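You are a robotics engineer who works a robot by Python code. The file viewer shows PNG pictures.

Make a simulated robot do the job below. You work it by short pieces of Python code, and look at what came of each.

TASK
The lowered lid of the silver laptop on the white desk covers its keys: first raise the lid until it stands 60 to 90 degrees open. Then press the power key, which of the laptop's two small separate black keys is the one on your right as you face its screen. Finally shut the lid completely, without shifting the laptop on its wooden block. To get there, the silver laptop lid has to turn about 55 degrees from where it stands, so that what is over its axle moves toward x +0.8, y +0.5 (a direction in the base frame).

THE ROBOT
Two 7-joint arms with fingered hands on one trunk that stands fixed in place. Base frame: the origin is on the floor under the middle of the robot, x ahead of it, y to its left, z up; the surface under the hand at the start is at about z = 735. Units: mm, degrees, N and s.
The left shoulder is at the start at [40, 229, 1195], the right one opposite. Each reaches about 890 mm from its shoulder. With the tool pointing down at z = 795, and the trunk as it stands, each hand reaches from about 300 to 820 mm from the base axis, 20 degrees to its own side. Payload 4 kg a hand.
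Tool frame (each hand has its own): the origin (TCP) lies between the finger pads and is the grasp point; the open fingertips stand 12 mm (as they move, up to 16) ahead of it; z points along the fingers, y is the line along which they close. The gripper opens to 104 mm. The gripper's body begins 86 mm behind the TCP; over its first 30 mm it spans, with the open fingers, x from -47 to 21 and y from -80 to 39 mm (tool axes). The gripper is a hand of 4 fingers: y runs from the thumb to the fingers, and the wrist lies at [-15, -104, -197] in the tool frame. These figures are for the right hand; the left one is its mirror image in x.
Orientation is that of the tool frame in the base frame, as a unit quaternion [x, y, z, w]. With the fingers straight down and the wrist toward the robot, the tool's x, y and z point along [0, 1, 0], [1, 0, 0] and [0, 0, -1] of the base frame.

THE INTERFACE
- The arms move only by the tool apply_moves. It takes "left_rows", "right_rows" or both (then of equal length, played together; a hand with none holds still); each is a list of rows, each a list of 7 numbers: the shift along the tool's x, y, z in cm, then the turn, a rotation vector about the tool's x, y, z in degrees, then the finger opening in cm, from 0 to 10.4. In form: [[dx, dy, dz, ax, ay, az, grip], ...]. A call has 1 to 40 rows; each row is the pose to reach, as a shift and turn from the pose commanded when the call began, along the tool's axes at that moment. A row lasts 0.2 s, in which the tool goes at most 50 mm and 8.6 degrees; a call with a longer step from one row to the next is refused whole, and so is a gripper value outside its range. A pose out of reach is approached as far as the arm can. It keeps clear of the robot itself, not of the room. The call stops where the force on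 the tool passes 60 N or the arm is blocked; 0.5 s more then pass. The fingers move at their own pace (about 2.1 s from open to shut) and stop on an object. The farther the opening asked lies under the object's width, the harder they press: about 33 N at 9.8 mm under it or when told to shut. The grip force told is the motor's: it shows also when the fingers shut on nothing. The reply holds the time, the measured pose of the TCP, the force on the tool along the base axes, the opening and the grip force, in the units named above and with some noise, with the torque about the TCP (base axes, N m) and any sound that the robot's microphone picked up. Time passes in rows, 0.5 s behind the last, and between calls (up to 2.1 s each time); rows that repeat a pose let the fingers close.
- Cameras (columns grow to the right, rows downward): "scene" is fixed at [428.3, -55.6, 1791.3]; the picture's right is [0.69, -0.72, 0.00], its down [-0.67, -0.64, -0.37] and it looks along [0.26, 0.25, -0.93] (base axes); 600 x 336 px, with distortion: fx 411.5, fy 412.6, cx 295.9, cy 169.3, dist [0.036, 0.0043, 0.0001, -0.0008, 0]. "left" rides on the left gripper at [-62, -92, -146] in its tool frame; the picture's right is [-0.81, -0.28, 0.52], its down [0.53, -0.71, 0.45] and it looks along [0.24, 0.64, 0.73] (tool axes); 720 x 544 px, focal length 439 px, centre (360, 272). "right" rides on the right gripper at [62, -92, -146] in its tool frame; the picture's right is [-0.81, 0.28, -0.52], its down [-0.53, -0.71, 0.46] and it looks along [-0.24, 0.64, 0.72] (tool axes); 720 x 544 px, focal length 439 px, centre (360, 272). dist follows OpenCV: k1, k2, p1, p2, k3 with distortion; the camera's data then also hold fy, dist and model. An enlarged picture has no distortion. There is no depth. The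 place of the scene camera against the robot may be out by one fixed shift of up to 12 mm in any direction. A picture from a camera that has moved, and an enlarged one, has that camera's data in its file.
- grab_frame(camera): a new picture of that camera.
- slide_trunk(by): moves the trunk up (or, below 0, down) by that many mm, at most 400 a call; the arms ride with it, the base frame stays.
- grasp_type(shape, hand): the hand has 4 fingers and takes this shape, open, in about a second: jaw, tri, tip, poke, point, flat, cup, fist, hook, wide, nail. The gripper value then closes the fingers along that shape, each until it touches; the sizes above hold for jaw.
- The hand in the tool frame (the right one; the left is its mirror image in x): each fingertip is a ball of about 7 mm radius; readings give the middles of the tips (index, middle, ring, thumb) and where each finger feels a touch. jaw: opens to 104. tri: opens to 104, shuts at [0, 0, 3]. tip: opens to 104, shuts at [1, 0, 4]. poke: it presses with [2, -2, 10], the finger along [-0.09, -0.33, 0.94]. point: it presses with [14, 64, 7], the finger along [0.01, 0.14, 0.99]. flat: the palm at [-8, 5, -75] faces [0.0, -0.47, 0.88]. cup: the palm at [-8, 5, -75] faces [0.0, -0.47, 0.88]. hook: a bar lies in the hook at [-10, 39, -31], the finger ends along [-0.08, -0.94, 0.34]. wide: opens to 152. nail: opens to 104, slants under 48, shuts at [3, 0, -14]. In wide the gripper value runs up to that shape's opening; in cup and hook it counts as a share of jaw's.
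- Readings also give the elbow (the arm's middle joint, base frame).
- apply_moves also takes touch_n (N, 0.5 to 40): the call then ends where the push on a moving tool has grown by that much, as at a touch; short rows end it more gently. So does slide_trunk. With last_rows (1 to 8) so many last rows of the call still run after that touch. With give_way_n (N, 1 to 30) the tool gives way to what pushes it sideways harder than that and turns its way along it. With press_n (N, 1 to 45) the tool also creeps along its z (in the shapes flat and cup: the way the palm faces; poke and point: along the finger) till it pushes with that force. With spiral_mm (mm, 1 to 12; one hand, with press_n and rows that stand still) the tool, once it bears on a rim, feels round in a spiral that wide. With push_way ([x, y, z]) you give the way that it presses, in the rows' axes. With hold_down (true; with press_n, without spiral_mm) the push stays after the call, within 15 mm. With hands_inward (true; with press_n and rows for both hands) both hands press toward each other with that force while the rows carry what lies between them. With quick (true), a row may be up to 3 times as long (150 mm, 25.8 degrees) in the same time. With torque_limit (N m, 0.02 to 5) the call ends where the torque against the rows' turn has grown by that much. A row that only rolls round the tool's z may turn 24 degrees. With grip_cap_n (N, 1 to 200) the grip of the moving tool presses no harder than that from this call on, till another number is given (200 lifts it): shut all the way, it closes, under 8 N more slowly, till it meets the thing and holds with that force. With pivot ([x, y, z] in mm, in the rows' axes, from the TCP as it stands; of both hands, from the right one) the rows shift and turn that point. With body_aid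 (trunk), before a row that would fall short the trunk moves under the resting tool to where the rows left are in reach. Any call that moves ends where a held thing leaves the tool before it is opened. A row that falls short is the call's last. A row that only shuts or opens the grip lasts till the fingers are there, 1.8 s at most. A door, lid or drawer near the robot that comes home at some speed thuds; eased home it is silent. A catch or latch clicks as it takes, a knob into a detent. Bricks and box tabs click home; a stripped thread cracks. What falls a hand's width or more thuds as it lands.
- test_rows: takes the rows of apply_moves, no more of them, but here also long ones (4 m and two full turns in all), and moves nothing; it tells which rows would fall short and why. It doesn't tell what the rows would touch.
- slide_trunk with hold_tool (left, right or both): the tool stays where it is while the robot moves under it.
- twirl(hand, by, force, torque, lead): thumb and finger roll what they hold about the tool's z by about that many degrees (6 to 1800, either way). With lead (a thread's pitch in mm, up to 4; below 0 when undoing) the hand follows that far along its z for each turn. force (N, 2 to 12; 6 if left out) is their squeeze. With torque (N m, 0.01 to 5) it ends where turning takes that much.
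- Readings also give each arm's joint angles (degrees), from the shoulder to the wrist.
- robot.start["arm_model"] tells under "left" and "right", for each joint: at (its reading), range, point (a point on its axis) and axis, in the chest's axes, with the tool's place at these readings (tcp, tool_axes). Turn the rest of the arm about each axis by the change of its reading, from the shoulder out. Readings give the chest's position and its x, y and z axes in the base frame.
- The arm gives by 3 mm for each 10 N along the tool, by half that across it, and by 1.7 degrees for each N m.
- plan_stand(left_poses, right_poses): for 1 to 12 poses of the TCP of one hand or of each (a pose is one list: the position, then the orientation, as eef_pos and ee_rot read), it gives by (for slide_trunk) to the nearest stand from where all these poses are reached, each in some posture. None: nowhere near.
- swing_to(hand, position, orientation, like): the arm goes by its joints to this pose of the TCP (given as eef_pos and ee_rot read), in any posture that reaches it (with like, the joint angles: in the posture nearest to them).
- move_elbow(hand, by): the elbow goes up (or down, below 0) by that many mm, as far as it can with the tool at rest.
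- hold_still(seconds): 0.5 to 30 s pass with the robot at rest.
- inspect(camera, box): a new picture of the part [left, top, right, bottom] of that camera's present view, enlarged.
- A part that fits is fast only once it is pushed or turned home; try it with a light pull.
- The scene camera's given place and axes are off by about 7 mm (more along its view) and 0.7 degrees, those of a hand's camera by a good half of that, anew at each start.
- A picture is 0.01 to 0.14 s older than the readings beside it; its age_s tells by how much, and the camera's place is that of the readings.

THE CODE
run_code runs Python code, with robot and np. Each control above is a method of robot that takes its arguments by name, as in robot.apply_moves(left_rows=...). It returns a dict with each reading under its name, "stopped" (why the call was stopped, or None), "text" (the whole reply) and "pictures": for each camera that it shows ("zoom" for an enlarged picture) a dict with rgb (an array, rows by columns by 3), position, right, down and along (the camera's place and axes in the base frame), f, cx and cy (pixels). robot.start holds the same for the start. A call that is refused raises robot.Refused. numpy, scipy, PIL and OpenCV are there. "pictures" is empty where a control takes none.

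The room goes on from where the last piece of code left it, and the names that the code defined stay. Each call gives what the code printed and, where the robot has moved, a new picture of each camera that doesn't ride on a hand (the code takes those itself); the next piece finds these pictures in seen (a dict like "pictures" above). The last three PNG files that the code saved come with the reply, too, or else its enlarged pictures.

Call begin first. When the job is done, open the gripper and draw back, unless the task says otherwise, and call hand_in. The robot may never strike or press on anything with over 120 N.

Request:
begin()

```text
The code runs in /workdir/runs/start0.
time: 0.0
left_eef_pos: [440.3, 243.5, 1215.5]
left_ee_rot: [0.707, 0.707, 0.001, 0.0]
left_wrist_force: [-0.2, 0.7, -0.4]
left_wrist_torque: [0.02, 0.0, -0.02]
left_opening: 103.6
left_grip_force: 0.0
left_shape: jaw
left_fingertips: [[-5.7, 58.0, 2.9], [10.1, 60.2, 4.7], [27.6, 59.7, 0.0], [-1.0, -58.9, 2.1]]
left_joint angles: [101.0, 59.4, -57.1, 125.8, 84.5, -105.4, 61.7]
left_elbow: [229.6, 512.5, 1248.9]
right_eef_pos: [589.0, -184.2, 1163.1]
right_ee_rot: [0.708, 0.706, -0.001, 0.0]
right_wrist_force: [-0.3, 0.1, 0.0]
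right_wrist_torque: [0.01, 0.03, 0.02]
right_opening: 103.8
right_grip_force: 0.2
right_shape: jaw
right_fingertips: [[5.9, 57.9, 3.0], [-11.6, 58.7, 4.6], [-28.6, 58.8, 0.2], [0.1, -59.0, 1.5]]
right_joint angles: [92.0, 41.2, -62.8, 102.7, -115.3, 97.3, -126.5]
right_elbow: [316.3, -434.8, 1217.9]
trunk travel left (down, up): [-400.0, 107.0]
chest position: [15.8, 0.0, 1192.9]
chest axes: [[0.9999, -0.0005, -0.0136], [0.0005, 1.0, 0.0], [0.0136, 0.0, 0.9999]]
at 0 s; pictures: scene
```

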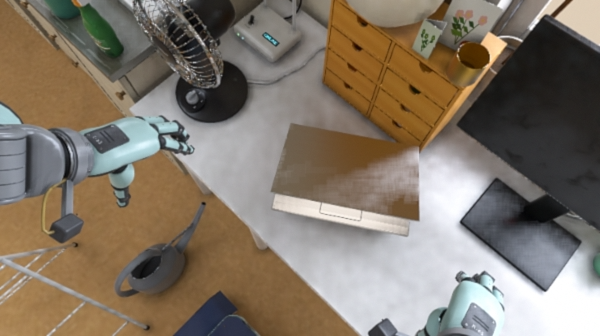

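```python
import numpy as np, json
from PIL import Image
print({k:(v if k not in('pictures','text') else '') for k,v in robot.start.items()})
def save(p,name):
    Image.fromarray(p['rgb']).save(name)
def meta(p): return {k:v for k,v in p.items() if k!='rgb'}
r=robot.inspect(camera='scene',box=[250,100,450,260]); z0=r['pictures']['zoom']; save(z0,'z0.png'); print(meta(z0), z0['rgb'].shape)
r=robot.grab_frame(camera='left'); L0=r['pictures']['left']; save(L0,'l0.png'); print(meta(L0))
r=robot.grab_frame(camera='right'); R0=r['pictures']['right']; save(R0,'r0.png'); print(meta(R0))
print(meta(robot.start['pictures']['scene']))
```

```text
{'stopped': None, 'text': '', 'time': 0.0, 'left_eef_pos': [440.3, 243.5, 1215.5], 'left_ee_rot': [0.707, 0.707, 0.001, 0.0], 'left_wrist_force': [-0.2, 0.7, -0.4], 'left_wrist_torque': [0.02, 0.0, -0.02], 'left_opening': 103.6, 'left_grip_force': 0.0, 'left_shape': 'jaw', 'left_fingertips': [[-5.7, 58.0, 2.9], [10.1, 60.2, 4.7], [27.6, 59.7, 0.0], [-1.0, -58.9, 2.1]], 'left_joint angles': [101.0, 59.4, -57.1, 125.8, 84.5, -105.4, 61.7], 'left_elbow': [229.6, 512.5, 1248.9], 'right_eef_pos': [589.0, -184.2, 1163.1], 'right_ee_rot': [0.708, 0.706, -0.001, 0.0], 'right_wrist_force': [-0.3, 0.1, 0.0], 'right_wrist_torque': [0.01, 0.03, 0.02], 'right_opening': 103.8, 'right_grip_force': 0.2, 'right_shape': 'jaw', 'right_fingertips': [[5.9, 57.9, 3.0], [-11.6, 58.7, 4.6], [-28.6, 58.8, 0.2], [0.1, -59.0, 1.5]], 'right_joint angles': [92.0, 41.2, -62.8, 102.7, -115.3, 97.3, -126.5], 'right_elbow': [316.3, -434.8, 1217.9], 'trunk travel left (down, up)': [-400.0, 107.0], 'chest position': [15.8, 0.0, 1192.9], 'chest axes': [[0.9999, -0.0005, -0.0136], [0.0005, 1.0, 0.0], [0.0136, 0.0, 0.9999]], 'pictures': '', 'arm_model': {'left': {'at': [100.97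, 59.44, -57.07, 125.79, 84.45, -105.4, 61.72], 'range': [[-66.0, 170.0], [-23.0, 147.0], [-147.0, 147.0], [2.0, 144.0], [-164.0, 164.0], [-115.0, 115.0], [-172.0, 172.0]], 'point': [[23.8, 157.9, 0.7], [23.8, 228.9, 0.7], [75.2, 317.9, 11.4], [213.4, 512.6, 57.0], [255.8, 440.4, 121.2], [297.2, 258.1, 226.5], [331.5, 258.3, 183.4]], 'axis': [[0.0, -1.0, 0.0], [-0.2037, 0.0, 0.979], [-0.4978, -0.8611, -0.1036], [0.6293, -0.2764, -0.7264], [-0.193, 0.8497, -0.4906], [-0.6885, -0.4735, -0.5493], [-0.6227, -0.0022, 0.7824]], 'slides': [False, False, False, False, False, False, False], 'tcp': [406.9, 243.6, 32.0], 'tool_axes': [[-0.0011, 1.0, 0.0019], [0.9996, 0.001, 0.0265], [0.0265, 0.0019, -0.9996]]}, 'right': {'at': [92.01, 41.18, -62.79, 102.73, -115.28, 97.3, -126.5], 'range': [[-66.0, 170.0], [-23.0, 147.0], [-147.0, 147.0], [2.0, 144.0], [-164.0, 164.0], [-115.0, 115.0], [-172.0, 172.0]], 'point': [[23.8, -157.9, 0.7], [23.8, -228.9, 0.7], [101.5, -297.0, 4.5], [299.9, -435.4, 28.1], [364.6, -369.9, 79.4], [446.8, -198.7, 179.2], [481.1, -198.8, 136.2]], 'axis': [[0.0, -1.0, 0.0], [0.0487, 0.0, -0.9988], [0.7518, -0.6584, 0.0366], [-0.344, -0.3442, 0.8736], [0.383, 0.798, 0.4653], [-0.6282, 0.5943, -0.5021], [0.6231, -0.0022, -0.7821]], 'slides': [False, False, False, False, False, False, False], 'tcp': [556.5, -184.2, -15.2], 'tool_axes': [[0.0009, 1.0, -0.0021], [0.9996, -0.0008, 0.0269], [0.0269, -0.0021, -0.9996]]}}}
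{'position': array([ 428.3,  -55.6, 1791.3]), 'right': array([ 0.6911, -0.7227,  0.    ]), 'down': array([-0.6725, -0.6431, -0.3663]), 'along': array([ 0.2648,  0.2532, -0.9305]), 'f': 857.7, 'cx': 187.8, 'cy': 143.8, 'age_s': 0.127} (332, 600, 3)
{'position': array([ 349. ,  181.2, 1360.5]), 'right': array([-0.2763, -0.8099, -0.5175]), 'down': array([-0.7143,  0.5333, -0.4532]), 'along': array([ 0.643 ,  0.2444, -0.7258]), 'f': 438.8, 'cx': 360.0, 'cy': 272.0, 'age_s': 0.111}
{'position': array([ 496.8, -121.8, 1308.1]), 'right': array([ 0.2745, -0.8099,  0.5184]), 'down': array([-0.7138, -0.5328, -0.4545]), 'along': array([ 0.6442, -0.2452, -0.7244]), 'f': 438.8, 'cx': 360.0, 'cy': 272.0, 'age_s': 0.12}
{'position': array([ 428.3,  -55.6, 1791.3]), 'right': array([ 0.6911, -0.7227,  0.    ]), 'down': array([-0.6725, -0.6431, -0.3663]), 'along': array([ 0.2648,  0.2532, -0.9305]), 'f': 411.5, 'cx': 295.9, 'cy': 169.3, 'fy': 412.6, 'dist': array([ 0.036 ,  0.0043,  0.0001, -0.0008,  0.    ]), 'model': 'radial', 'age_s': 0.127}
at 0 s; pictures: z0.png, l0.png, r0.png
```

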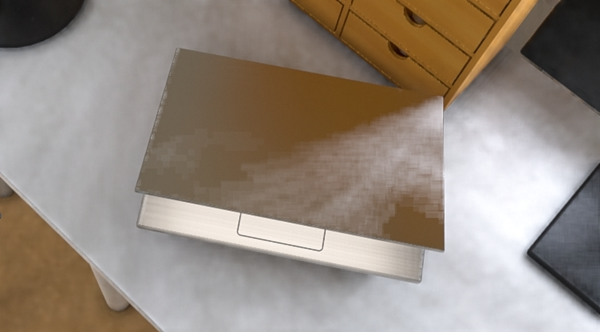

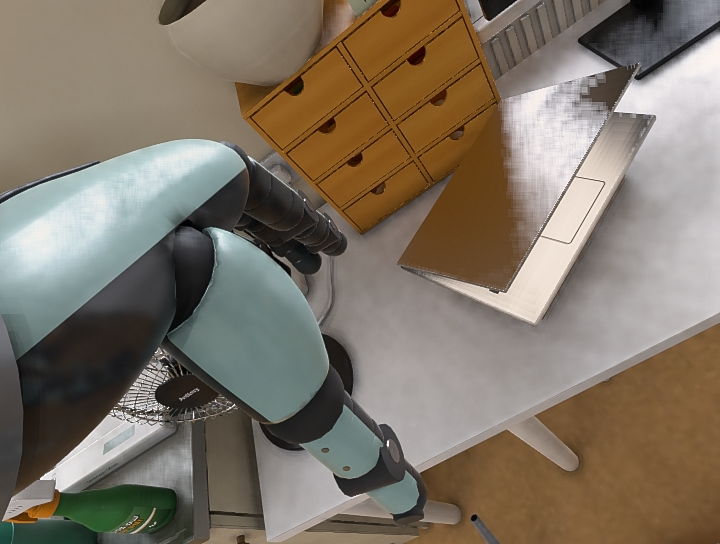

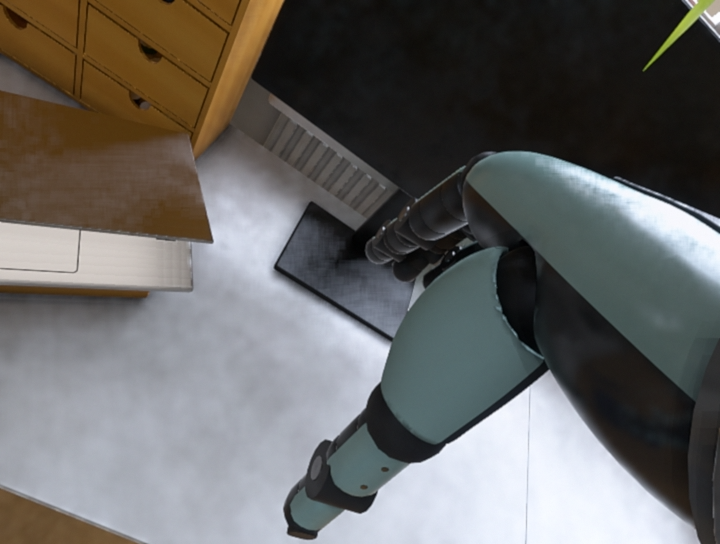

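```python
def ray(p,u,v):
    d=p['along']+p['right']*(u-p['cx'])/p['f']+p['down']*(v-p['cy'])/p.get('fy',p['f'])
    return np.array(p['position'],float), d/np.linalg.norm(d)
def tri(obs):
    A=np.zeros((3,3));b=np.zeros(3);rs=[]
    for p,u,v in obs:
        o,d=ray(p,u,v);M=np.eye(3)-np.outer(d,d);A+=M;b+=M@o;rs.append((o,M))
    X=np.linalg.solve(A,b)
    return X.round(1),[round(float(np.linalg.norm(M@(X-o))),1) for o,M in rs]
def proj(p,X):
    d=np.array(X)-p['position'];z=d@p['along']
    return np.array([p['cx']+p['f']*(d@p['right'])/z,p['cy']+p.get('fy',p['f'])*(d@p['down'])/z])
def onz(p,u,v,z):
    o,d=ray(p,u,v);return (o+d*(z-o[2])/d[2]).round(1)
print('BL',tri([(z0,178,48),(L0,398,264)]))
print('BR',tri([(z0,443,97),(L0,500,100),(R0,190,135)]))
print('FL',tri([(z0,135,191),(L0,505,292)]))
print('FR',tri([(z0,445,251),(L0,640,64),(R0,213,242)]))
print('bFL',tri([(z0,136,226),(L0,537,323)]))
print('bFR',tri([(z0,421,282),(L0,656,115),(R0,192,290)]))
r=robot.inspect(camera='left',box=[380,40,680,340]); zl=r['pictures']['zoom']; save(zl,'zl.png'); print(meta(zl), zl['rgb'].shape)
r=robot.inspect(camera='right',box=[0,80,260,330]); zr=r['pictures']['zoom']; save(zr,'zr.png'); print(meta(zr), zr['rgb'].shape)
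```

```text
BL (array([780.8, 296.3, 842.5]), [3.5, 3.5])
BR (array([956.8,  19.7, 839.1]), [2.1, 2.0, 3.2])
FL (array([596.5, 182.6, 924.6]), [1.1, 1.1])
FR (array([772.9, -94.6, 916.3]), [2.9, 1.4, 3.9])
bFL (array([581.4, 171.9, 851.8]), [1.7, 1.7])
bFR (array([ 757.4, -100.9,  835.6]), [3.3, 1.3, 4.2])
{'position': array([ 349. ,  181.2, 1360.5]), 'right': array([-0.2763, -0.8099, -0.5175]), 'down': array([-0.7143,  0.5333, -0.4532]), 'along': array([ 0.643 ,  0.2444, -0.7258]), 'f': 795.7, 'cx': 67.2, 'cy': 420.7, 'age_s': 0.111} (544, 720, 3)
{'position': array([ 496.8, -121.8, 1308.1]), 'right': array([ 0.2745, -0.8099,  0.5184]), 'down': array([-0.7138, -0.5328, -0.4545]), 'along': array([ 0.6442, -0.2452, -0.7244]), 'f': 954.9, 'cx': 783.4, 'cy': 417.8, 'age_s': 0.12} (544, 720, 3)
at 0 s; pictures: zl.png, zr.png
```

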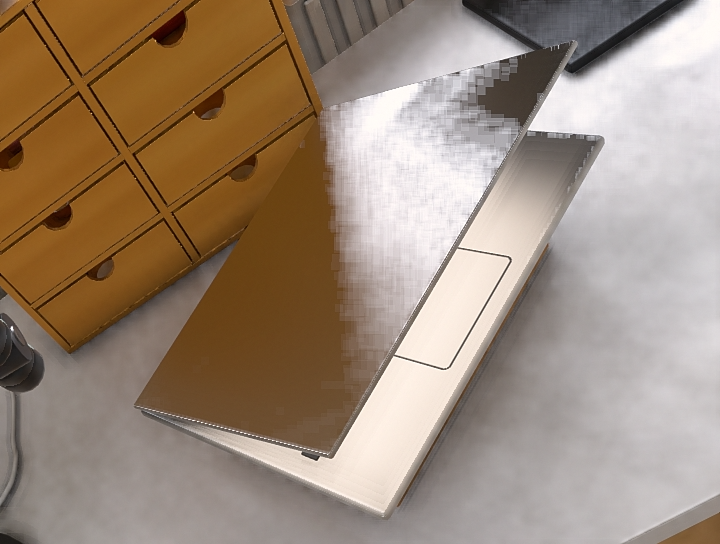

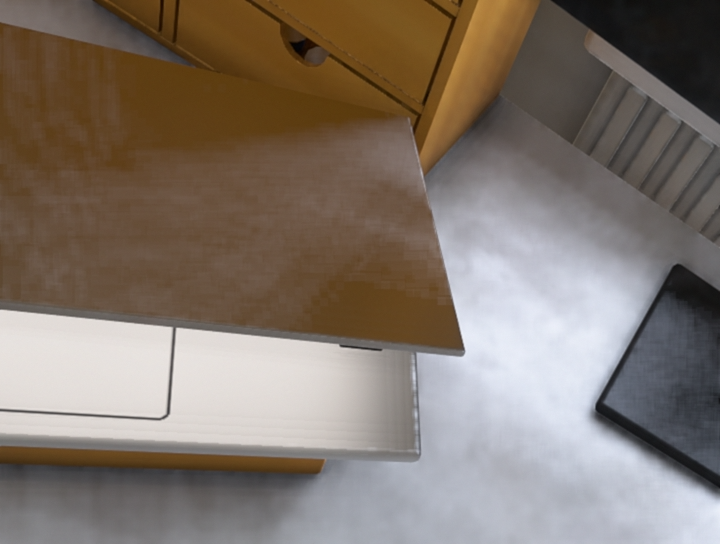

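```python
from scipy.spatial.transform import Rotation as Rot, Slerp
import cv2
S0=robot.start['pictures']['scene']
for n,(u,v) in dict(deskL=(130,110),deskR=(360,335),fan=(212,92),fanedge=(248,92),cabL=(324,82),cabR=(421,150),monb=(461,222),monb2=(545,290)).items():
    print(n,onz(S0,u,v,735))
print('cabL',tri([(S0,324,82),(L0,362,233)]))
print('cabtopL',tri([(S0,333,0),(L0,244,118)]))
print('mon base',tri([(S0,461,222),(R0,275,268)]),tri([(S0,497,178),(R0,311,202),(L0,579,41)]))
print('mon corner',tri([(S0,457,125),(R0,252,78)]))
H=np.array([869,158,838.]); eb=np.array([0.843,0.537,0]);eb/=np.linalg.norm(eb); ez=np.array([0,0,1.]); er=np.cross(eb,ez)
def rn(th):
    t=np.radians(th);return -eb*np.cos(t)+ez*np.sin(t), eb*np.sin(t)+ez*np.cos(t)
def Rpitch(ph,yaw=0):
    r,n=rn(ph);M=np.c_[-er,n,-r]
    return Rot.from_euler('z',yaw,degrees=True)*Rot.from_matrix(M)
def lidpt(th,r_,n_,s):
    r,n=rn(th);return H+r*r_+n*n_+er*s
def P7(p,R): return [float(x) for x in p]+[float(x) for x in R.as_quat()]
for hand in['left','right']:
  for s in(-100,0,100):
    poses=[P7(lidpt(th,212,10,s),Rpitch(th)) for th in(20,35,50,65,78)]
    try:
        r=robot.plan_stand(**{hand+'_poses':poses}); print(hand,s,r['text'])
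    except robot.Refused as e: print(e)
```

```text
deskL [528.  710.9 735. ]
deskR [ 528.7 -170.9  735. ]
fan [734.6 583.  735. ]
fanedge [808.7 505.5 735. ]
cabL [990.9 365.3 735. ]
cabR [1013.9   17.9  735. ]
monb [ 921.4 -184.1  735. ]
monb2 [ 923.5 -434.7  735. ]
cabL (array([985.4, 358.6, 742.2]), [3.7, 3.7])
cabtopL (array([ 978.1,  357.1, 1080.4]), [0.8, 0.8])
mon base (array([ 932.7, -184.9,  710. ]), [2.3, 2.3]) (array([1082.2, -181.6,  741.2]), [4.0, 4.9, 3.4])
mon corner (array([1011.8,  -15.1,  933.5]), [2.9, 2.9])
left -100 by: 0.0
left 0 by: None
left 100 by: None
right -100 by: None
right 0 by: None
right 100 by: None
at 0 s; pictures: scene
```

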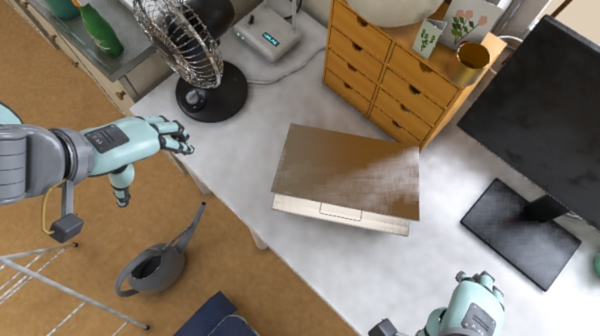

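```python
from scipy.optimize import least_squares
AM=robot.start['arm_model']
def fk(hand,q,st):
    m=AM[hand];R=np.eye(3);t=np.zeros(3);pts=[]
    for i in range(7):
        p=np.array(m['point'][i]);a=np.array(m['axis'][i]);a=a/np.linalg.norm(a)
        pts.append(R@p+t)
        Ri=Rot.from_rotvec(a*np.radians(q[i]-m['at'][i])).as_matrix()
        t=R@(p-Ri@p)+t;R=R@Ri
    C=np.array(st['chest axes']).T;c=np.array(st['chest position'])
    T=np.array(m['tool_axes']).T
    return C@(R@np.array(m['tcp'])+t)+c, C@R@T, [C@p+c for p in pts]
st=robot.start
for h in['left','right']:
    p,R,pts=fk(h,st[h+'_joint angles'],st);print(p.round(1),R.round(3),np.round(pts))
def ik(hand,p,R,st,q0,dz=0,w=0.02):
    rg=np.array(AM[hand]['range']);q0=np.clip(q0,rg[:,0]+3.1,rg[:,1]-3.1)
    def f(q):
        pp,RR,_=fk(hand,q,st)
        return np.r_[pp+[0,0,dz]-p,Rot.from_matrix(RR@R.as_matrix().T).as_rotvec()*300,w*(q-q0)]
    s=least_squares(f,q0,bounds=(rg[:,0]+3,rg[:,1]-3))
    return s.x,np.linalg.norm(s.fun[:6])
for hand in['left','right']:
  for s in(-120,-60,0,100):
    out=[]
    for th,ph in((20,20),(50,50),(78,78),(50,35),(78,45)):
        r=robot.plan_stand(**{hand+'_poses':[P7(lidpt(th,212,10,s),Rpitch(ph))]}); out.append(r['text'])
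    print(hand,s,out)
```

```text
[ 423.   243.1 1219.3] [[ 0.001  1.     0.012]
 [ 1.    -0.001  0.002]
 [ 0.002  0.012 -1.   ]] [[  40.  158. 1193.]
 [  40.  229. 1193.]
 [  91.  318. 1203.]
 [ 230.  512. 1247.]
 [ 274.  440. 1311.]
 [ 316.  258. 1415.]
 [ 350.  258. 1372.]]
[ 572.1 -184.8 1170. ] [[ 0.002  1.     0.013]
 [ 1.    -0.002 -0.002]
 [-0.002  0.013 -1.   ]] [[  40. -158. 1193.]
 [  39. -229. 1193.]
 [ 117. -297. 1196.]
 [ 316. -436. 1217.]
 [ 381. -370. 1267.]
 [ 465. -199. 1366.]
 [ 499. -199. 1322.]]
left -120 ['by: -100.0', 'by: 0.0', 'by: 0.0', 'by: 0.0', 'by: -100.0']
left -60 ['by: -100.0', 'by: -100.0', 'by: None', 'by: -100.0', 'by: 0.0']
left 0 ['by: -300.0', 'by: -100.0', 'by: None', 'by: -100.0', 'by: None']
left 100 ['by: None', 'by: None', 'by: None', 'by: None', 'by: None']
right -120 ['by: -100.0', 'by: -100.0', 'by: None', 'by: -100.0', 'by: None']
right -60 ['by: -200.0', 'by: -100.0', 'by: None', 'by: -100.0', 'by: None']
right 0 ['by: -200.0', 'by: -100.0', 'by: None', 'by: -100.0', 'by: None']
right 100 ['by: -300.0', 'by: -100.0', 'by: None', 'by: -100.0', 'by: None']
at 0 s; pictures: scene
```

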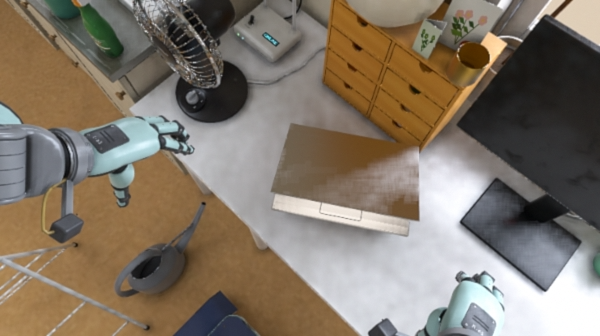

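```python
st=robot.hold_still(seconds=0.5);print(st['text'])
for h in['left','right']:
    p,R,pts=fk(h,st[h+'_joint angles'],st);print(p.round(1),R.round(3))
for hand in['left','right']:
  for s in(-80,-40,0):
   for yaw in (0,-20,-40):
    out=[]
    for th,ph in((20,20),(50,35),(72,30),(72,50),(72,72)):
        r=robot.plan_stand(**{hand+'_poses':[P7(lidpt(th,215,10,s),Rpitch(ph,yaw))]}); out.append(r['text'][4:])
    print(hand,s,yaw,out)
```

```text
time: 0.5
left_eef_pos: [441.6, 243.5, 1214.4]
left_ee_rot: [0.706, 0.708, 0.001, -0.002]
left_wrist_force: [-0.3, 0.7, -0.3]
left_mean force: [0.11, 0.07, -0.47]
left_wrist_torque: [-0.01, -0.01, 0.03]
left_opening: 103.6
left_grip_force: 0.2
left_shape: jaw
left_fingertips: [[-5.7, 58.0, 2.9], [10.1, 60.2, 4.7], [27.6, 59.7, 0.0], [-1.0, -58.9, 2.1]]
left_joint angles: [100.8, 59.5, -57.1, 125.8, 84.3, -105.3, 61.7]
left_elbow: [230.2, 510.3, 1247.0]
right_eef_pos: [587.4, -184.4, 1162.4]
right_ee_rot: [0.708, 0.706, -0.002, 0.0]
right_wrist_force: [0.4, 0.2, -0.2]
right_mean force: [-0.19, -0.24, 0.4]
right_wrist_torque: [0.01, 0.01, 0.0]
right_opening: 103.8
right_grip_force: 0.0
right_shape: jaw
right_fingertips: [[5.9, 57.9, 3.0], [-11.6, 58.7, 4.6], [-28.6, 58.8, 0.2], [0.1, -59.0, 1.5]]
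right_joint angles: [91.9, 41.3, -62.8, 102.9, -115.3, 97.3, -126.5]
right_elbow: [316.3, -434.8, 1217.9]
trunk travel left (down, up): [-400.0, 107.0]
chest position: [15.9, 0.0, 1192.9]
chest axes: [[0.9999, -0.0005, -0.0136], [0.0005, 1.0, 0.0], [0.0136, 0.0, 0.9999]]
[ 424.   243.7 1218.4] [[-0.002  1.     0.013]
 [ 1.     0.002  0.002]
 [ 0.002  0.013 -1.   ]]
[ 571.5 -185.  1169.1] [[ 0.001  1.     0.013]
 [ 1.    -0.001 -0.003]
 [-0.003  0.013 -1.   ]]
left -80 0 ['-100.0', '-100.0', '-100.0', '0.0', '0.0']
left -80 -20 ['0.0', '0.0', '-100.0', '0.0', '0.0']
left -80 -40 ['0.0', '0.0', '-100.0', '0.0', '0.0']
left -40 0 ['-200.0', '-100.0', '-100.0', '0.0', 'None']
left -40 -20 ['-100.0', '0.0', '-100.0', '0.0', '0.0']
left -40 -40 ['0.0', '0.0', '-100.0', '0.0', '0.0']
left 0 0 ['-300.0', '-100.0', '-100.0', 'None', 'None']
left 0 -20 ['-100.0', '-100.0', '-100.0', '0.0', 'None']
left 0 -40 ['-100.0', '0.0', '-100.0', '0.0', '0.0']
right -80 0 ['-100.0', '-100.0', 'None', 'None', 'None']
right -80 -20 ['-200.0', '-100.0', 'None', 'None', 'None']
right -80 -40 ['-300.0', '-100.0', 'None', 'None', 'None']
right -40 0 ['-200.0', '-100.0', 'None', 'None', 'None']
right -40 -20 ['-200.0', '-100.0', 'None', 'None', 'None']
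right -40 -40 ['-300.0', '-100.0', 'None', 'None', 'None']
right 0 0 ['-200.0', '-100.0', 'None', 'None', 'None']
right 0 -20 ['-200.0', '-100.0', 'None', 'None', 'None']
right 0 -40 ['-300.0', '-100.0', 'None', 'None', 'None']
at 1 s; pictures: scene
```

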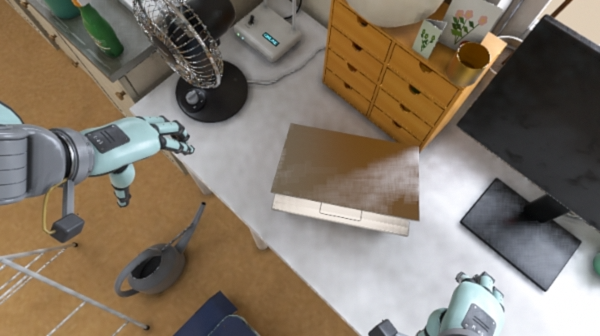

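```python
last={'st':st}
def upd(r):
    last['st']=r;return r
def pose(h,r=None):
    r=r or last['st'];return np.array(r[h+'_eef_pos'],float),Rot.from_quat(r[h+'_ee_rot'])
def brief(r,hs=('left','right')):
    print('t',r['time'],'stopped',r['stopped'])
    for h in hs:
        print(' ',h,r[h+'_eef_pos'],r[h+'_ee_rot'],'F',r[h+'_wrist_force'],r.get(h+'_mean force'),'open',r[h+'_opening'],'q',r[h+'_joint angles'],'elb',r[h+'_elbow'])
    for l in r['text'].split('\n'):
        if not l.startswith(('left_','right_','time','trunk','chest')) or 'touch' in l: print('  >',l)
def mkrows(h,way,grip,step=30,astep=6,base=None):
    p0,R0_=base or pose(h);rows=[];pp,RR=p0,R0_
    for p,R in way:
        p=np.array(p,float)
        n=max(1,int(np.ceil(max(np.linalg.norm(p-pp)/step,np.degrees((R*RR.inv()).magnitude())/astep))))
        sl=Slerp([0,1],Rot.concatenate([RR,R]))
        for i in range(1,n+1):
            f=i/n;q=pp+(p-pp)*f;Q=sl(f)
            rows.append([float(x) for x in np.r_[R0_.inv().apply(q-p0)/10,(R0_.inv()*Q).as_rotvec(degrees=True),grip]])
        pp,RR=p,R
    return rows
def go(h,way,grip,step=30,astep=6,hold=0,test=False,quiet=False,base=None,**kw):
    rows=mkrows(h,way,grip,step,astep,base);rows+= [rows[-1]]*hold
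    if test:
        r=robot.test_rows(**{h+'_rows':rows});print(len(rows),r['text']);return r
    r=upd(robot.apply_moves(**{h+'_rows':rows},**kw))
    if not quiet: brief(r,(h,))
    return r
def cam(c,name=None):
    p=robot.grab_frame(camera=c)['pictures'][c]
    if name: save(p,name)
    return p
def zoom(c,box,name=None):
    p=robot.inspect(camera=c,box=[int(b) for b in box])['pictures']['zoom']
    if name: save(p,name)
    return p
print('fan',tri([(S0,152,25),(L0,185,392)]))
r=upd(robot.slide_trunk(by=-100));brief(r)
pR=np.array([600,-230,940.]);RR=Rpitch(50,10)
go('right',[(pR,RR)],10.4,test=True)
go('left',[(lidpt(20,330,20,-30),Rpitch(35,-28))],10.4,test=True)
```

```text
fan (array([695.3, 655.7, 969.3]), [28.8, 28.8])
t 2.4 stopped None
  left [440.1, 243.1, 1113.8] [0.707, 0.707, 0.0, -0.001] F [0.5, 0.6, 0.1] None open 103.6 q [100.6, 59.4, -57.0, 125.7, 84.2, -105.4, 61.6] elb [232.0, 512.0, 1149.0]
  right [587.8, -185.0, 1064.5] [0.708, 0.706, -0.001, 0.001] F [-0.7, 0.0, 0.5] None open 103.8 q [91.8, 41.1, -62.7, 102.5, -115.5, 97.2, -126.7] elb [317.1, -433.5, 1118.7]
10 every row is in reach
right fingertips at the last pose, as now bent (base frame): [[629.0, -194.0, 974.0], [641.0, -205.0, 974.0], [651.0, -219.0, 977.0], [567.0, -259.0, 900.0]]
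11 every row is in reach
left fingertips at the last pose, as now bent (base frame): [[632.0, 18.0, 1017.0], [632.0, 35.0, 1017.0], [628.0, 52.0, 1020.0], [564.0, 19.0, 921.0]]
at 2 s; pictures: scene
```

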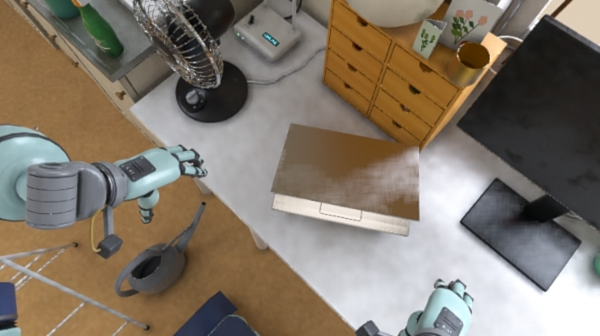

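```python
go('right',[(pR,RR)],10.4)
go('left',[(lidpt(20,330,20,-30),Rpitch(35,-28))],10.4,hold=2)
L1=cam('left','l1.png');R1=cam('right','r1.png');print(meta(L1),meta(R1))
```

```text
t 6.8 stopped None
  right [598.9, -229.5, 940.0] [0.377, 0.861, 0.313, 0.138] F [-0.3, 0.3, 0.5] None open 103.6 q [110.1, 67.9, -126.5, 108.4, -123.3, -8.1, -146.8] elb [186.3, -538.5, 1134.0]
  > right joints allow a turn about the tool's z of: [0.0, -60.0]
t 10.4 stopped None
  left [596.5, 19.6, 970.9] [0.603, 0.65, 0.338, 0.315] F [-0.1, 0.4, -0.5] [-0.15, -0.02, 0.16] open 103.7 q [79.6, 22.8, -95.5, 117.8, -15.1, -100.4, 93.6] elb [362.3, 337.7, 1030.4]
  > left joints allow a turn about the tool's z of: [110.0, -90.0]
{'position': array([429.5, -54. , 978.2]), 'right': array([ 0.3255, -0.7888, -0.5214]), 'down': array([-0.0751,  0.5281, -0.8458]), 'along': array([0.9426, 0.3145, 0.1126]), 'f': 438.8, 'cx': 360.0, 'cy': 272.0, 'age_s': 0.116} {'position': array([ 436. , -295.8,  991.5]), 'right': array([ 0.4601, -0.6787,  0.5724]), 'down': array([ 0.1756, -0.5624, -0.808 ]), 'along': array([ 0.8703,  0.4723, -0.1395]), 'f': 438.8, 'cx': 360.0, 'cy': 272.0, 'age_s': 0.124}
at 10 s; pictures: scene, l1.png, r1.png
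```

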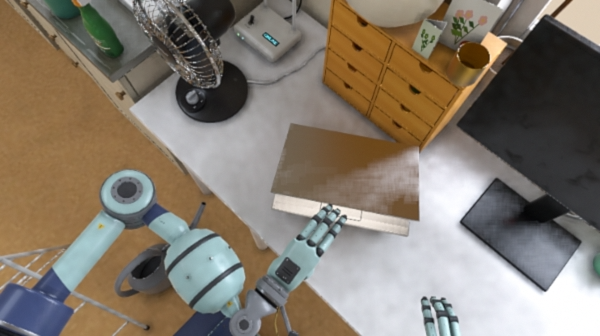

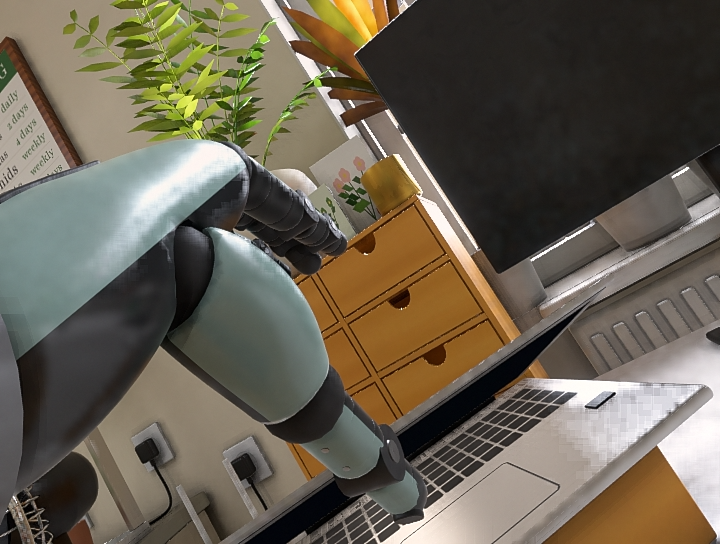

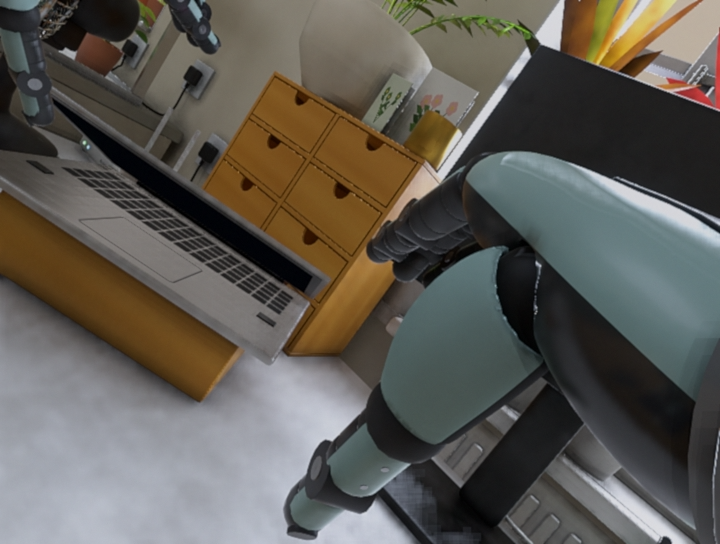

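```python
zl1=zoom('left',[500,270,720,490],'zl1.png');zr1=zoom('right',[170,240,350,420],'zr1.png');zr2=zoom('right',[0,70,200,270],'zr2.png')
for z in(zl1,zr1,zr2):print(meta(z))
```

```text
{'position': array([429.5, -54. , 978.2]), 'right': array([ 0.3255, -0.7888, -0.5214]), 'down': array([-0.0751,  0.5281, -0.8458]), 'along': array([0.9426, 0.3145, 0.1126]), 'f': 1085.1, 'cx': -170.2, 'cy': 4.9, 'age_s': 0.116}
{'position': array([ 436. , -295.8,  991.5]), 'right': array([ 0.4601, -0.6787,  0.5724]), 'down': array([ 0.1756, -0.5624, -0.808 ]), 'along': array([ 0.8703,  0.4723, -0.1395]), 'f': 1326.2, 'cx': 662.2, 'cy': 96.7, 'age_s': 0.124}
{'position': array([ 436. , -295.8,  991.5]), 'right': array([ 0.4601, -0.6787,  0.5724]), 'down': array([ 0.1756, -0.5624, -0.808 ]), 'along': array([ 0.8703,  0.4723, -0.1395]), 'f': 1193.6, 'cx': 979.2, 'cy': 549.4, 'age_s': 0.124}
at 10 s; pictures: zl1.png, zr1.png, zr2.png
```

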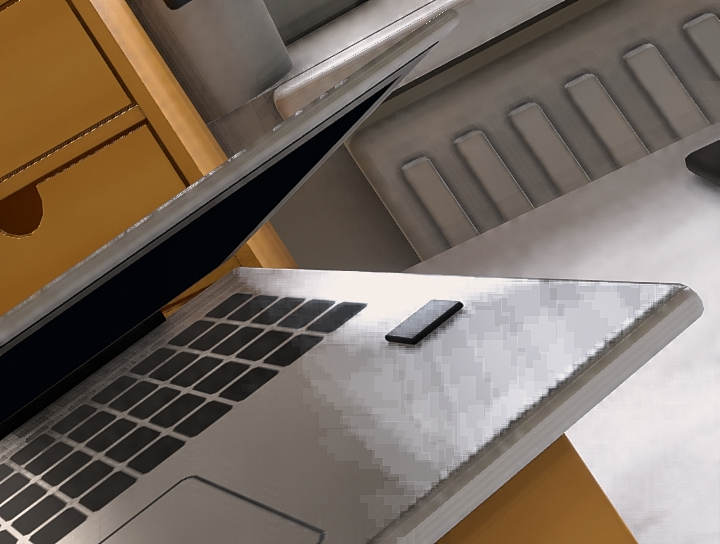

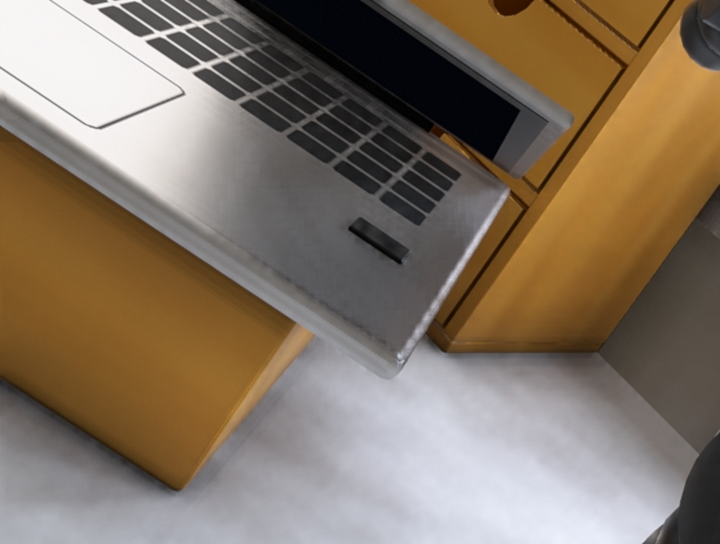

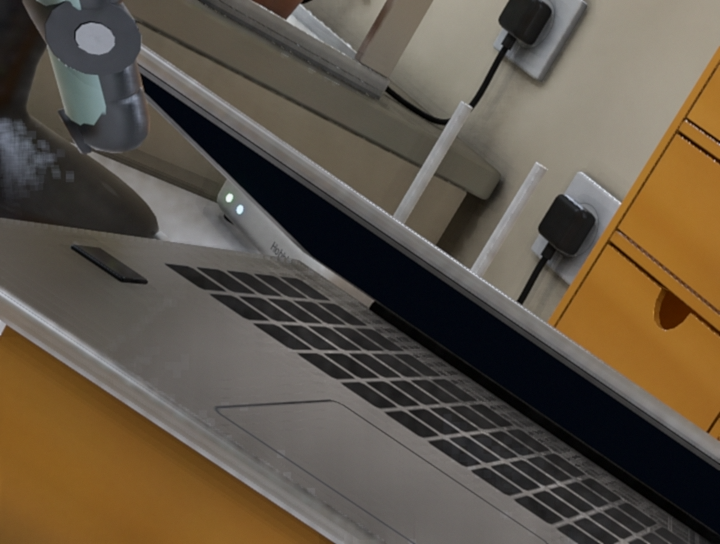

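```python
def lf(X): d=np.array(X)-H;return np.array([d@er,-(d@eb),d[2]]).round(1)
def T(n,obs):
    X,e=tri(obs);print(n,X,e,'s,f,z',lf(X));return X
key=T('key',[(zl1,424,319),(zr1,379,238)])
T('base FR top',[(zl1,692,285),(zr1,402,364),(zr,417,452),(zl,601,137)])
T('base FR top 2',[(zl1,692,285),(zr1,402,364)])
T('base BR top',[(zl1,236,268),(zr1,510,188)])
T('lid FR top',[(zl1,456,9),(zr1,572,115),(zr,464,350),(zl,574,41)])
T('lid FR top2',[(zl1,456,9),(zr1,572,115)])
T('pad BR',[(zl1,190,476),(zr1,185,92)])
T('pad FR',[(zl1,326,536),(zr1,98,129),(zr,168,418),(zl,513,258)])
T('pad FL',[(zr2,215,407),(zl,448,370)])
T('kbd FR',[(zl1,367,304),(zr1,421,225)])
T('block FR bottom',[(zr1,180,490),(zr,322,473)])
T('left thumb',[(zr2,118,125),(L1,410,505)])
p,R=pose('left');print(p+R.apply([-1,-58.9,2.1]),proj(zr2,p+R.apply([-1,-58.9,2.1])),proj(L1,p+R.apply([-1,-58.9,2.1])),proj(seen['scene'],p+R.apply([10.1,60.2,4.7])))
```

```text
key [796.2 -42.4 836. ] [2.7, 2.7] s,f,z [129.9 169.1  -2. ]
base FR top [ 759.  -101.2  831.2] [2.7, 3.5, 3.3, 3.0] s,f,z [159.5 232.   -6.8]
base FR top 2 [ 756.2 -103.   831.6] [2.6, 2.6] s,f,z [159.5 235.4  -6.4]
base BR top [946.3  18.6 833.6] [2.4, 2.4] s,f,z [159.1   9.7  -4.4]
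lid FR top [769.8 -94.2 919.1] [2.1, 2.8, 1.9, 3.0] s,f,z [159.4 219.2  81.1]
lid FR top2 [766.1 -95.5 919.2] [2.0, 2.0] s,f,z [158.5 223.   81.2]
pad BR [764.8  38.9 834.5] [2.7, 2.7] s,f,z [ 44.5 151.9  -3.5]
pad FR [707.2   1.4 834.3] [1.7, 3.2, 1.4, 2.9] s,f,z [ 45.1 220.6  -3.7]
pad FL [655.4  83.5 833.5] [3.5, 3.5] s,f,z [-51.9 220.2  -4.5]
kbd FR [833.8 -28.2 834.6] [2.2, 2.2] s,f,z [138.1 129.7  -3.4]
block FR bottom [765.2 -55.6 735.8] [0.5, 0.5] s,f,z [ 124.4  202.3 -102.2]
left thumb [565.1  19.  920.3] [0.7, 0.7] s,f,z [-46.  331.   82.3]
[564.64689279  16.14261118 921.4222674 ] [124.64887665 122.54778143] [416.02697711 501.79001205] [336.39397224 215.07250446]
at 10 s; pictures: none, as the robot has not moved
```

```python
H=np.array([862.3,153.7,838.])
G=5.0; tb=np.array([0,-32.5,3.])
def thumbpose(th,r_,n_,s,ph,yaw):
    R=Rpitch(ph,yaw);return (lidpt(th,r_,n_,s)-R.apply(tb),R)
sL=-25;YAW=-30
def ph_of(th): return np.interp(th,[20,50,80],[22,45,60])
way=[thumbpose(20.5,265,-26,sL,22,YAW),thumbpose(20.5,207,-26,sL,22,YAW)]+[thumbpose(t,207,-12,sL,ph_of(t),YAW) for t in range(22,79,4)]
go('left',way,G,test=True)
go('left',way[:1],G,step=15,astep=3,hold=4)
print(last['st']['left_fingertips'])
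L2=cam('left','l2.png');R2=cam('right','r2.png')
```

```text
20 every row is in reach
left fingertips at the last pose, as now bent (base frame): [[879.0, 143.0, 1085.0], [879.0, 160.0, 1085.0], [877.0, 177.0, 1089.0], [778.0, 145.0, 1026.0]]
t 12.3 stopped None
  left [639.7, 37.4, 937.7] [0.574, 0.599, 0.404, 0.387] F [0.0, -0.3, -0.3] [0.24, -0.24, 0.23] open 49.6 q [76.0, 24.1, -103.5, 106.3, -33.7, -92.5, 104.2] elb [355.6, 340.6, 1008.5]
  > left joints allow a turn about the tool's z of: [120.0, -150.0]
[[-6.5, 31.6, 4.1], [10.9, 32.8, 3.7], [26.2, 32.4, 0.0], [0.2, -31.1, 3.9]]
at 12 s; pictures: scene, l2.png, r2.png
```

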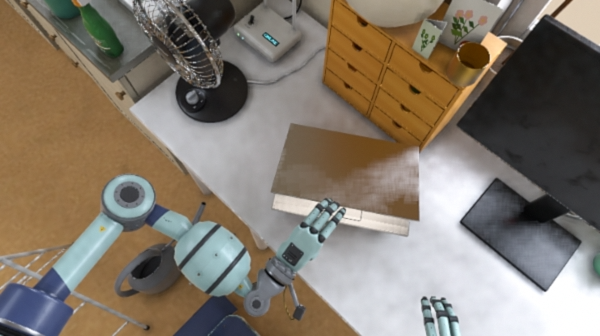

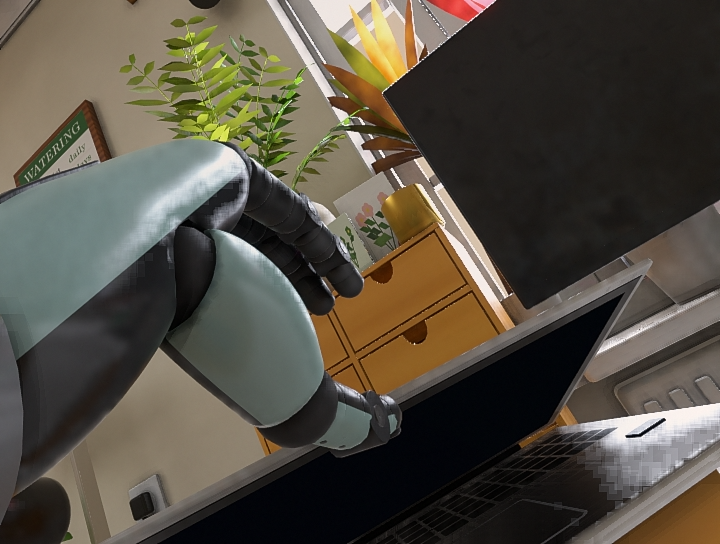

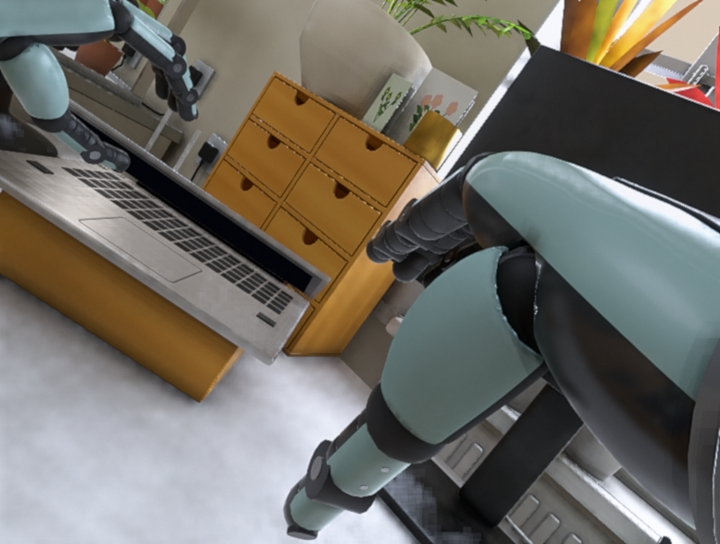

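```python
tb=np.array([0.2,-31.1,3.9])
def thumb_now():
    p,R=pose('left');X=p+R.apply(last['st']['left_fingertips'][3]);d=lf(X)
    return 'thumb',X.round(1),'s',d[0],'r',round(np.hypot(d[1],d[2]),1),'ang',round(np.degrees(np.arctan2(d[2],d[1])),1)
go('left',[thumbpose(20.5,207,-26,sL,22,YAW)],G,step=5,touch_n=2,hold=2);print(thumb_now())
if not last['st']['stopped']:
    go('left',[thumbpose(20.5,207,-2,sL,22,YAW)],G,step=2,touch_n=1.5);print(thumb_now())
    brief(upd(robot.hold_still(seconds=0.5)),('left',))
L3=cam('left','l3.png');R3=cam('right','r3.png')
```

```text
t 15.3 stopped None
  left [687.5, 65.3, 916.9] [0.574, 0.599, 0.404, 0.387] F [-0.4, 0.1, -0.3] [0.35, -0.12, 0.1] open 49.6 q [75.7, 25.6, -104.7, 97.2, -34.8, -84.5, 111.1] elb [349.8, 352.6, 1008.9]
  > left joints allow a turn about the tool's z of: [110.0, -150.0]
('thumb', array([679.5,  65.2, 886.6]), 's', np.float64(-23.6), 'r', np.float64(207.6), 'ang', np.float64(13.5))
t 18.0 stopped stopped in row 11 (left hand): the force on the tool changed by as much as was asked; the commanded pose now lies on the row's line, as far along as the tool got
  left [690.0, 69.4, 930.8] [0.573, 0.6, 0.404, 0.385] F [-1.0, -0.7, -1.8] None open 51.0 q [76.7, 26.6, -103.3, 98.3, -33.7, -83.4, 109.7] elb [350.0, 357.9, 1018.0]
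  > left_touch: [-, -, -, [1.1, -28.5, 3.5]]
  > left joints allow a turn about the tool's z of: [110.0, -150.0]
  > stopped in row 11 (left hand): the force on the tool changed by as much as was asked; the commanded pose now lies on the row's line, as far along as the tool got
('thumb', array([680.7,  68.8, 898.3]), 's', np.float64(-26.0), 'r', np.float64(207.7), 'ang', np.float64(16.9))
t 18.5 stopped None
  left [689.8, 69.2, 930.4] [0.573, 0.6, 0.403, 0.386] F [-1.3, -0.7, -2.4] [-1.26, -1.23, -1.42] open 50.1 q [76.7, 26.6, -103.4, 98.3, -33.7, -83.5, 109.7] elb [350.0, 357.9, 1018.0]
  > left_touch: [-, -, -, [1.1, -26.5, 3.6]]
at 18 s; pictures: scene, l3.png, r3.png
```

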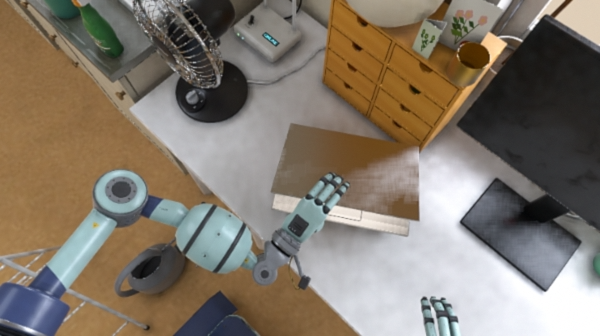

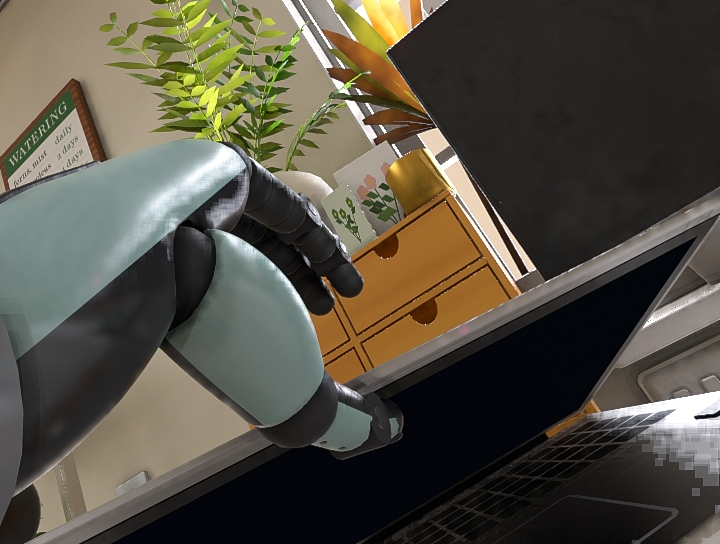

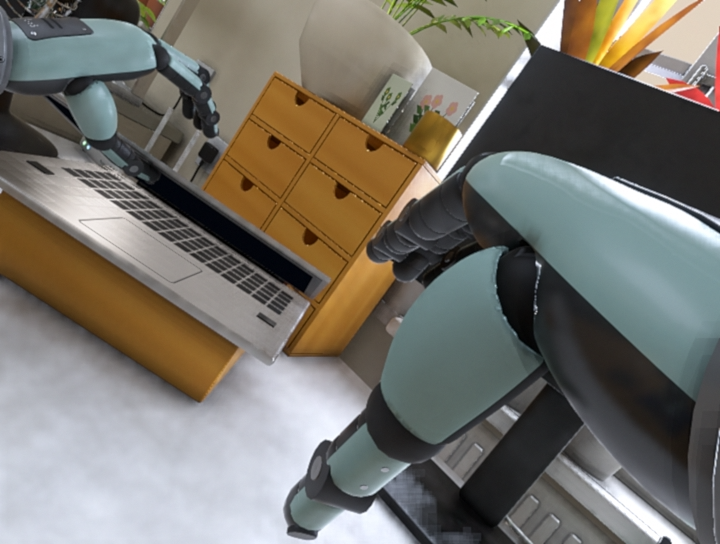

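```python
def shift(a,b,box):
    x0,y0,x1,y1=box
    A=cv2.cvtColor(a['rgb'],cv2.COLOR_RGB2GRAY).astype(np.float32);B=cv2.cvtColor(b['rgb'],cv2.COLOR_RGB2GRAY).astype(np.float32)
    m=12;t=A[y0:y1,x0:x1];s=B[max(y0-m,0):y1+m,max(x0-m,0):x1+m]
    res=cv2.matchTemplate(s,t,cv2.TM_CCOEFF_NORMED);_,mx,_,(i,j)=cv2.minMaxLoc(res)
    def sub(a,b,c): return 0.5*(a-c)/(a-2*b+c)
    di=sub(*res[j,i-1:i+2]) if 0<i<res.shape[1]-1 else 0;dj=sub(*res[j-1:j+2,i]) if 0<j<res.shape[0]-1 else 0
    return round(float(i+di-min(m,x0)),2),round(float(j+dj-min(m,y0)),2),round(mx,2)
def chk(Rn): print('key',shift(R1,Rn,(250,308,284,332)),'corner',shift(R1,Rn,(250,340,285,372)),'lkey',shift(R1,Rn,(20,157,60,180)),'block',shift(R1,Rn,(180,380,220,412)),'cab',shift(R1,Rn,(280,80,390,160)))
def arcpose(a,r_=207.5,s=None): # a: angle of the thumb tip about the hinge
    return thumbpose(a,r_,0,sL if s is None else s,ph_of(a+3.6),YAW)
def fdec(a,h='left'):
    st=last['st'];F=np.array(st.get(h+'_mean force') or st[h+'_wrist_force']);r,n=rn(a)
    return 'Fn %.1f Fr %.1f Fs %.1f'%(F@n,F@r,F@er)
go('left',[arcpose(a) for a in np.arange(17.5,22.1,0.75)],G,step=5,touch_n=6,hold=3);print(thumb_now(),fdec(24))
R4=cam('right','r4.png');chk(R3);chk(R4)
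```

```text
t 20.6 stopped None
  left [697.2, 71.2, 947.3] [0.586, 0.613, 0.383, 0.366] F [-0.5, 0.0, -2.8] [-0.71, -0.07, -3.52] open 48.8 q [78.7, 27.7, -100.8, 99.9, -27.5, -80.9, 106.4] elb [350.9, 360.3, 1026.5]
  > left_touch: [-, -, -, [1.9, -26.3, 1.2]]
  > left joints allow a turn about the tool's z of: [110.0, -150.0]
('thumb', array([686.4,  70.7, 917.5]), 's', np.float64(-24.5), 'r', np.float64(208.7), 'ang', np.float64(22.4)) Fn -3.5 Fr -0.9 Fs -0.3
key (-0.24, 0.26, 0.98) corner (0.04, 0.59, 0.98) lkey (-0.26, 0.24, 0.95) block (0.04, 0.43, 0.99) cab (0.0, 0.22, 0.98)
key (-0.16, -0.07, 0.92) corner (1.28, -0.6, 0.91) lkey (0.97, 0.93, 0.92) block (0.03, 0.12, 1.0) cab (0.04, 0.05, 0.99)
at 21 s; pictures: scene, r4.png
```

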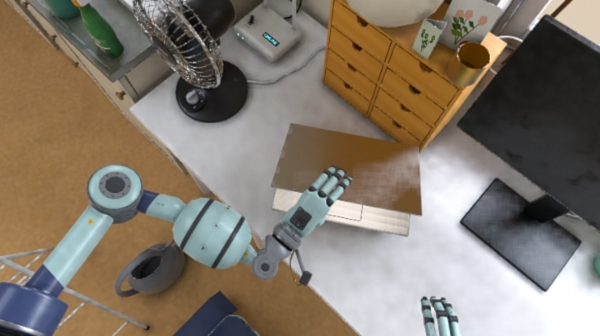

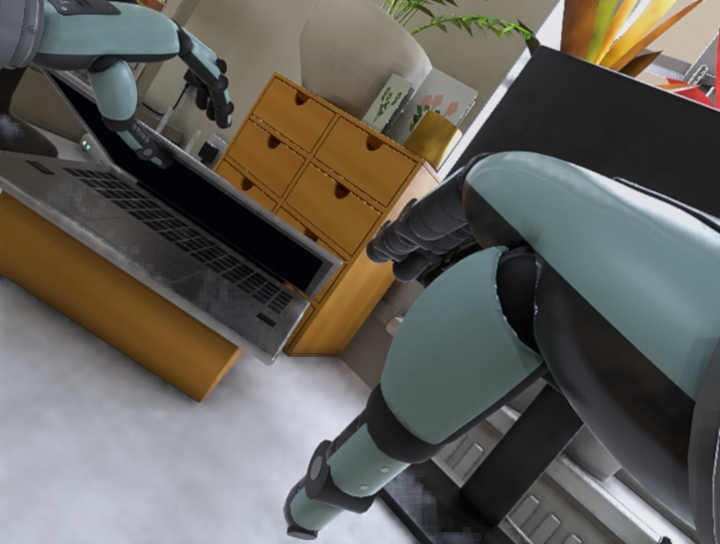

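```python
for a0,a1 in((23,31),(32,41)):
    go('left',[arcpose(a) for a in np.arange(a0,a1+.1,1)],G,step=5,touch_n=4,hold=3);print(thumb_now(),fdec(a1+3.6))
    R4=cam('right','r4.png');chk(R4)
    if last['st']['stopped']:break
```

```text
t 23.2 stopped None
  left [713.3, 80.0, 971.8] [0.609, 0.636, 0.343, 0.328] F [-0.7, -0.7, -4.1] [-1.02, -0.35, -3.34] open 49.0 q [83.6, 29.3, -97.7, 100.4, -14.7, -75.9, 101.1] elb [350.4, 368.9, 1056.8]
  > left_touch: [-, -, -, [1.6, -26.9, 2.0]]
  > left joints allow a turn about the tool's z of: [350.0, -160.0]
('thumb', array([697.5,  79.7, 942. ]), 's', np.float64(-26.2), 'r', np.float64(206.8), 'ang', np.float64(30.2)) Fn -3.3 Fr -1.0 Fs -0.3
key (-0.26, -0.03, 0.9) corner (1.34, -0.59, 0.9) lkey (0.96, 0.92, 0.9) block (-0.01, 0.21, 1.0) cab (-0.03, 0.09, 0.98)
t 26.0 stopped None
  left [733.3, 91.3, 1000.3] [0.628, 0.657, 0.302, 0.288] F [-1.8, -1.2, -4.5] [-1.14, -0.56, -3.66] open 49.3 q [88.7, 30.0, -95.0, 97.5, -0.7, -70.2, 94.7] elb [353.3, 374.6, 1089.1]
  > left_touch: [-, -, -, [2.2, -27.1, 3.2]]
  > left joints allow a turn about the tool's z of: [360.0, -150.0]
('thumb', array([713.8,  90.8, 972.7]), 's', np.float64(-26.7), 'r', np.float64(208.4), 'ang', np.float64(40.3)) Fn -3.5 Fr -1.7 Fs -0.1
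key (-0.12, -0.18, 0.88) corner (1.25, -0.64, 0.9) lkey (-0.3, 0.3, 0.92) block (-0.02, 0.15, 1.0) cab (0.04, -0.01, 0.9)
at 26 s; pictures: scene, r4.png
```

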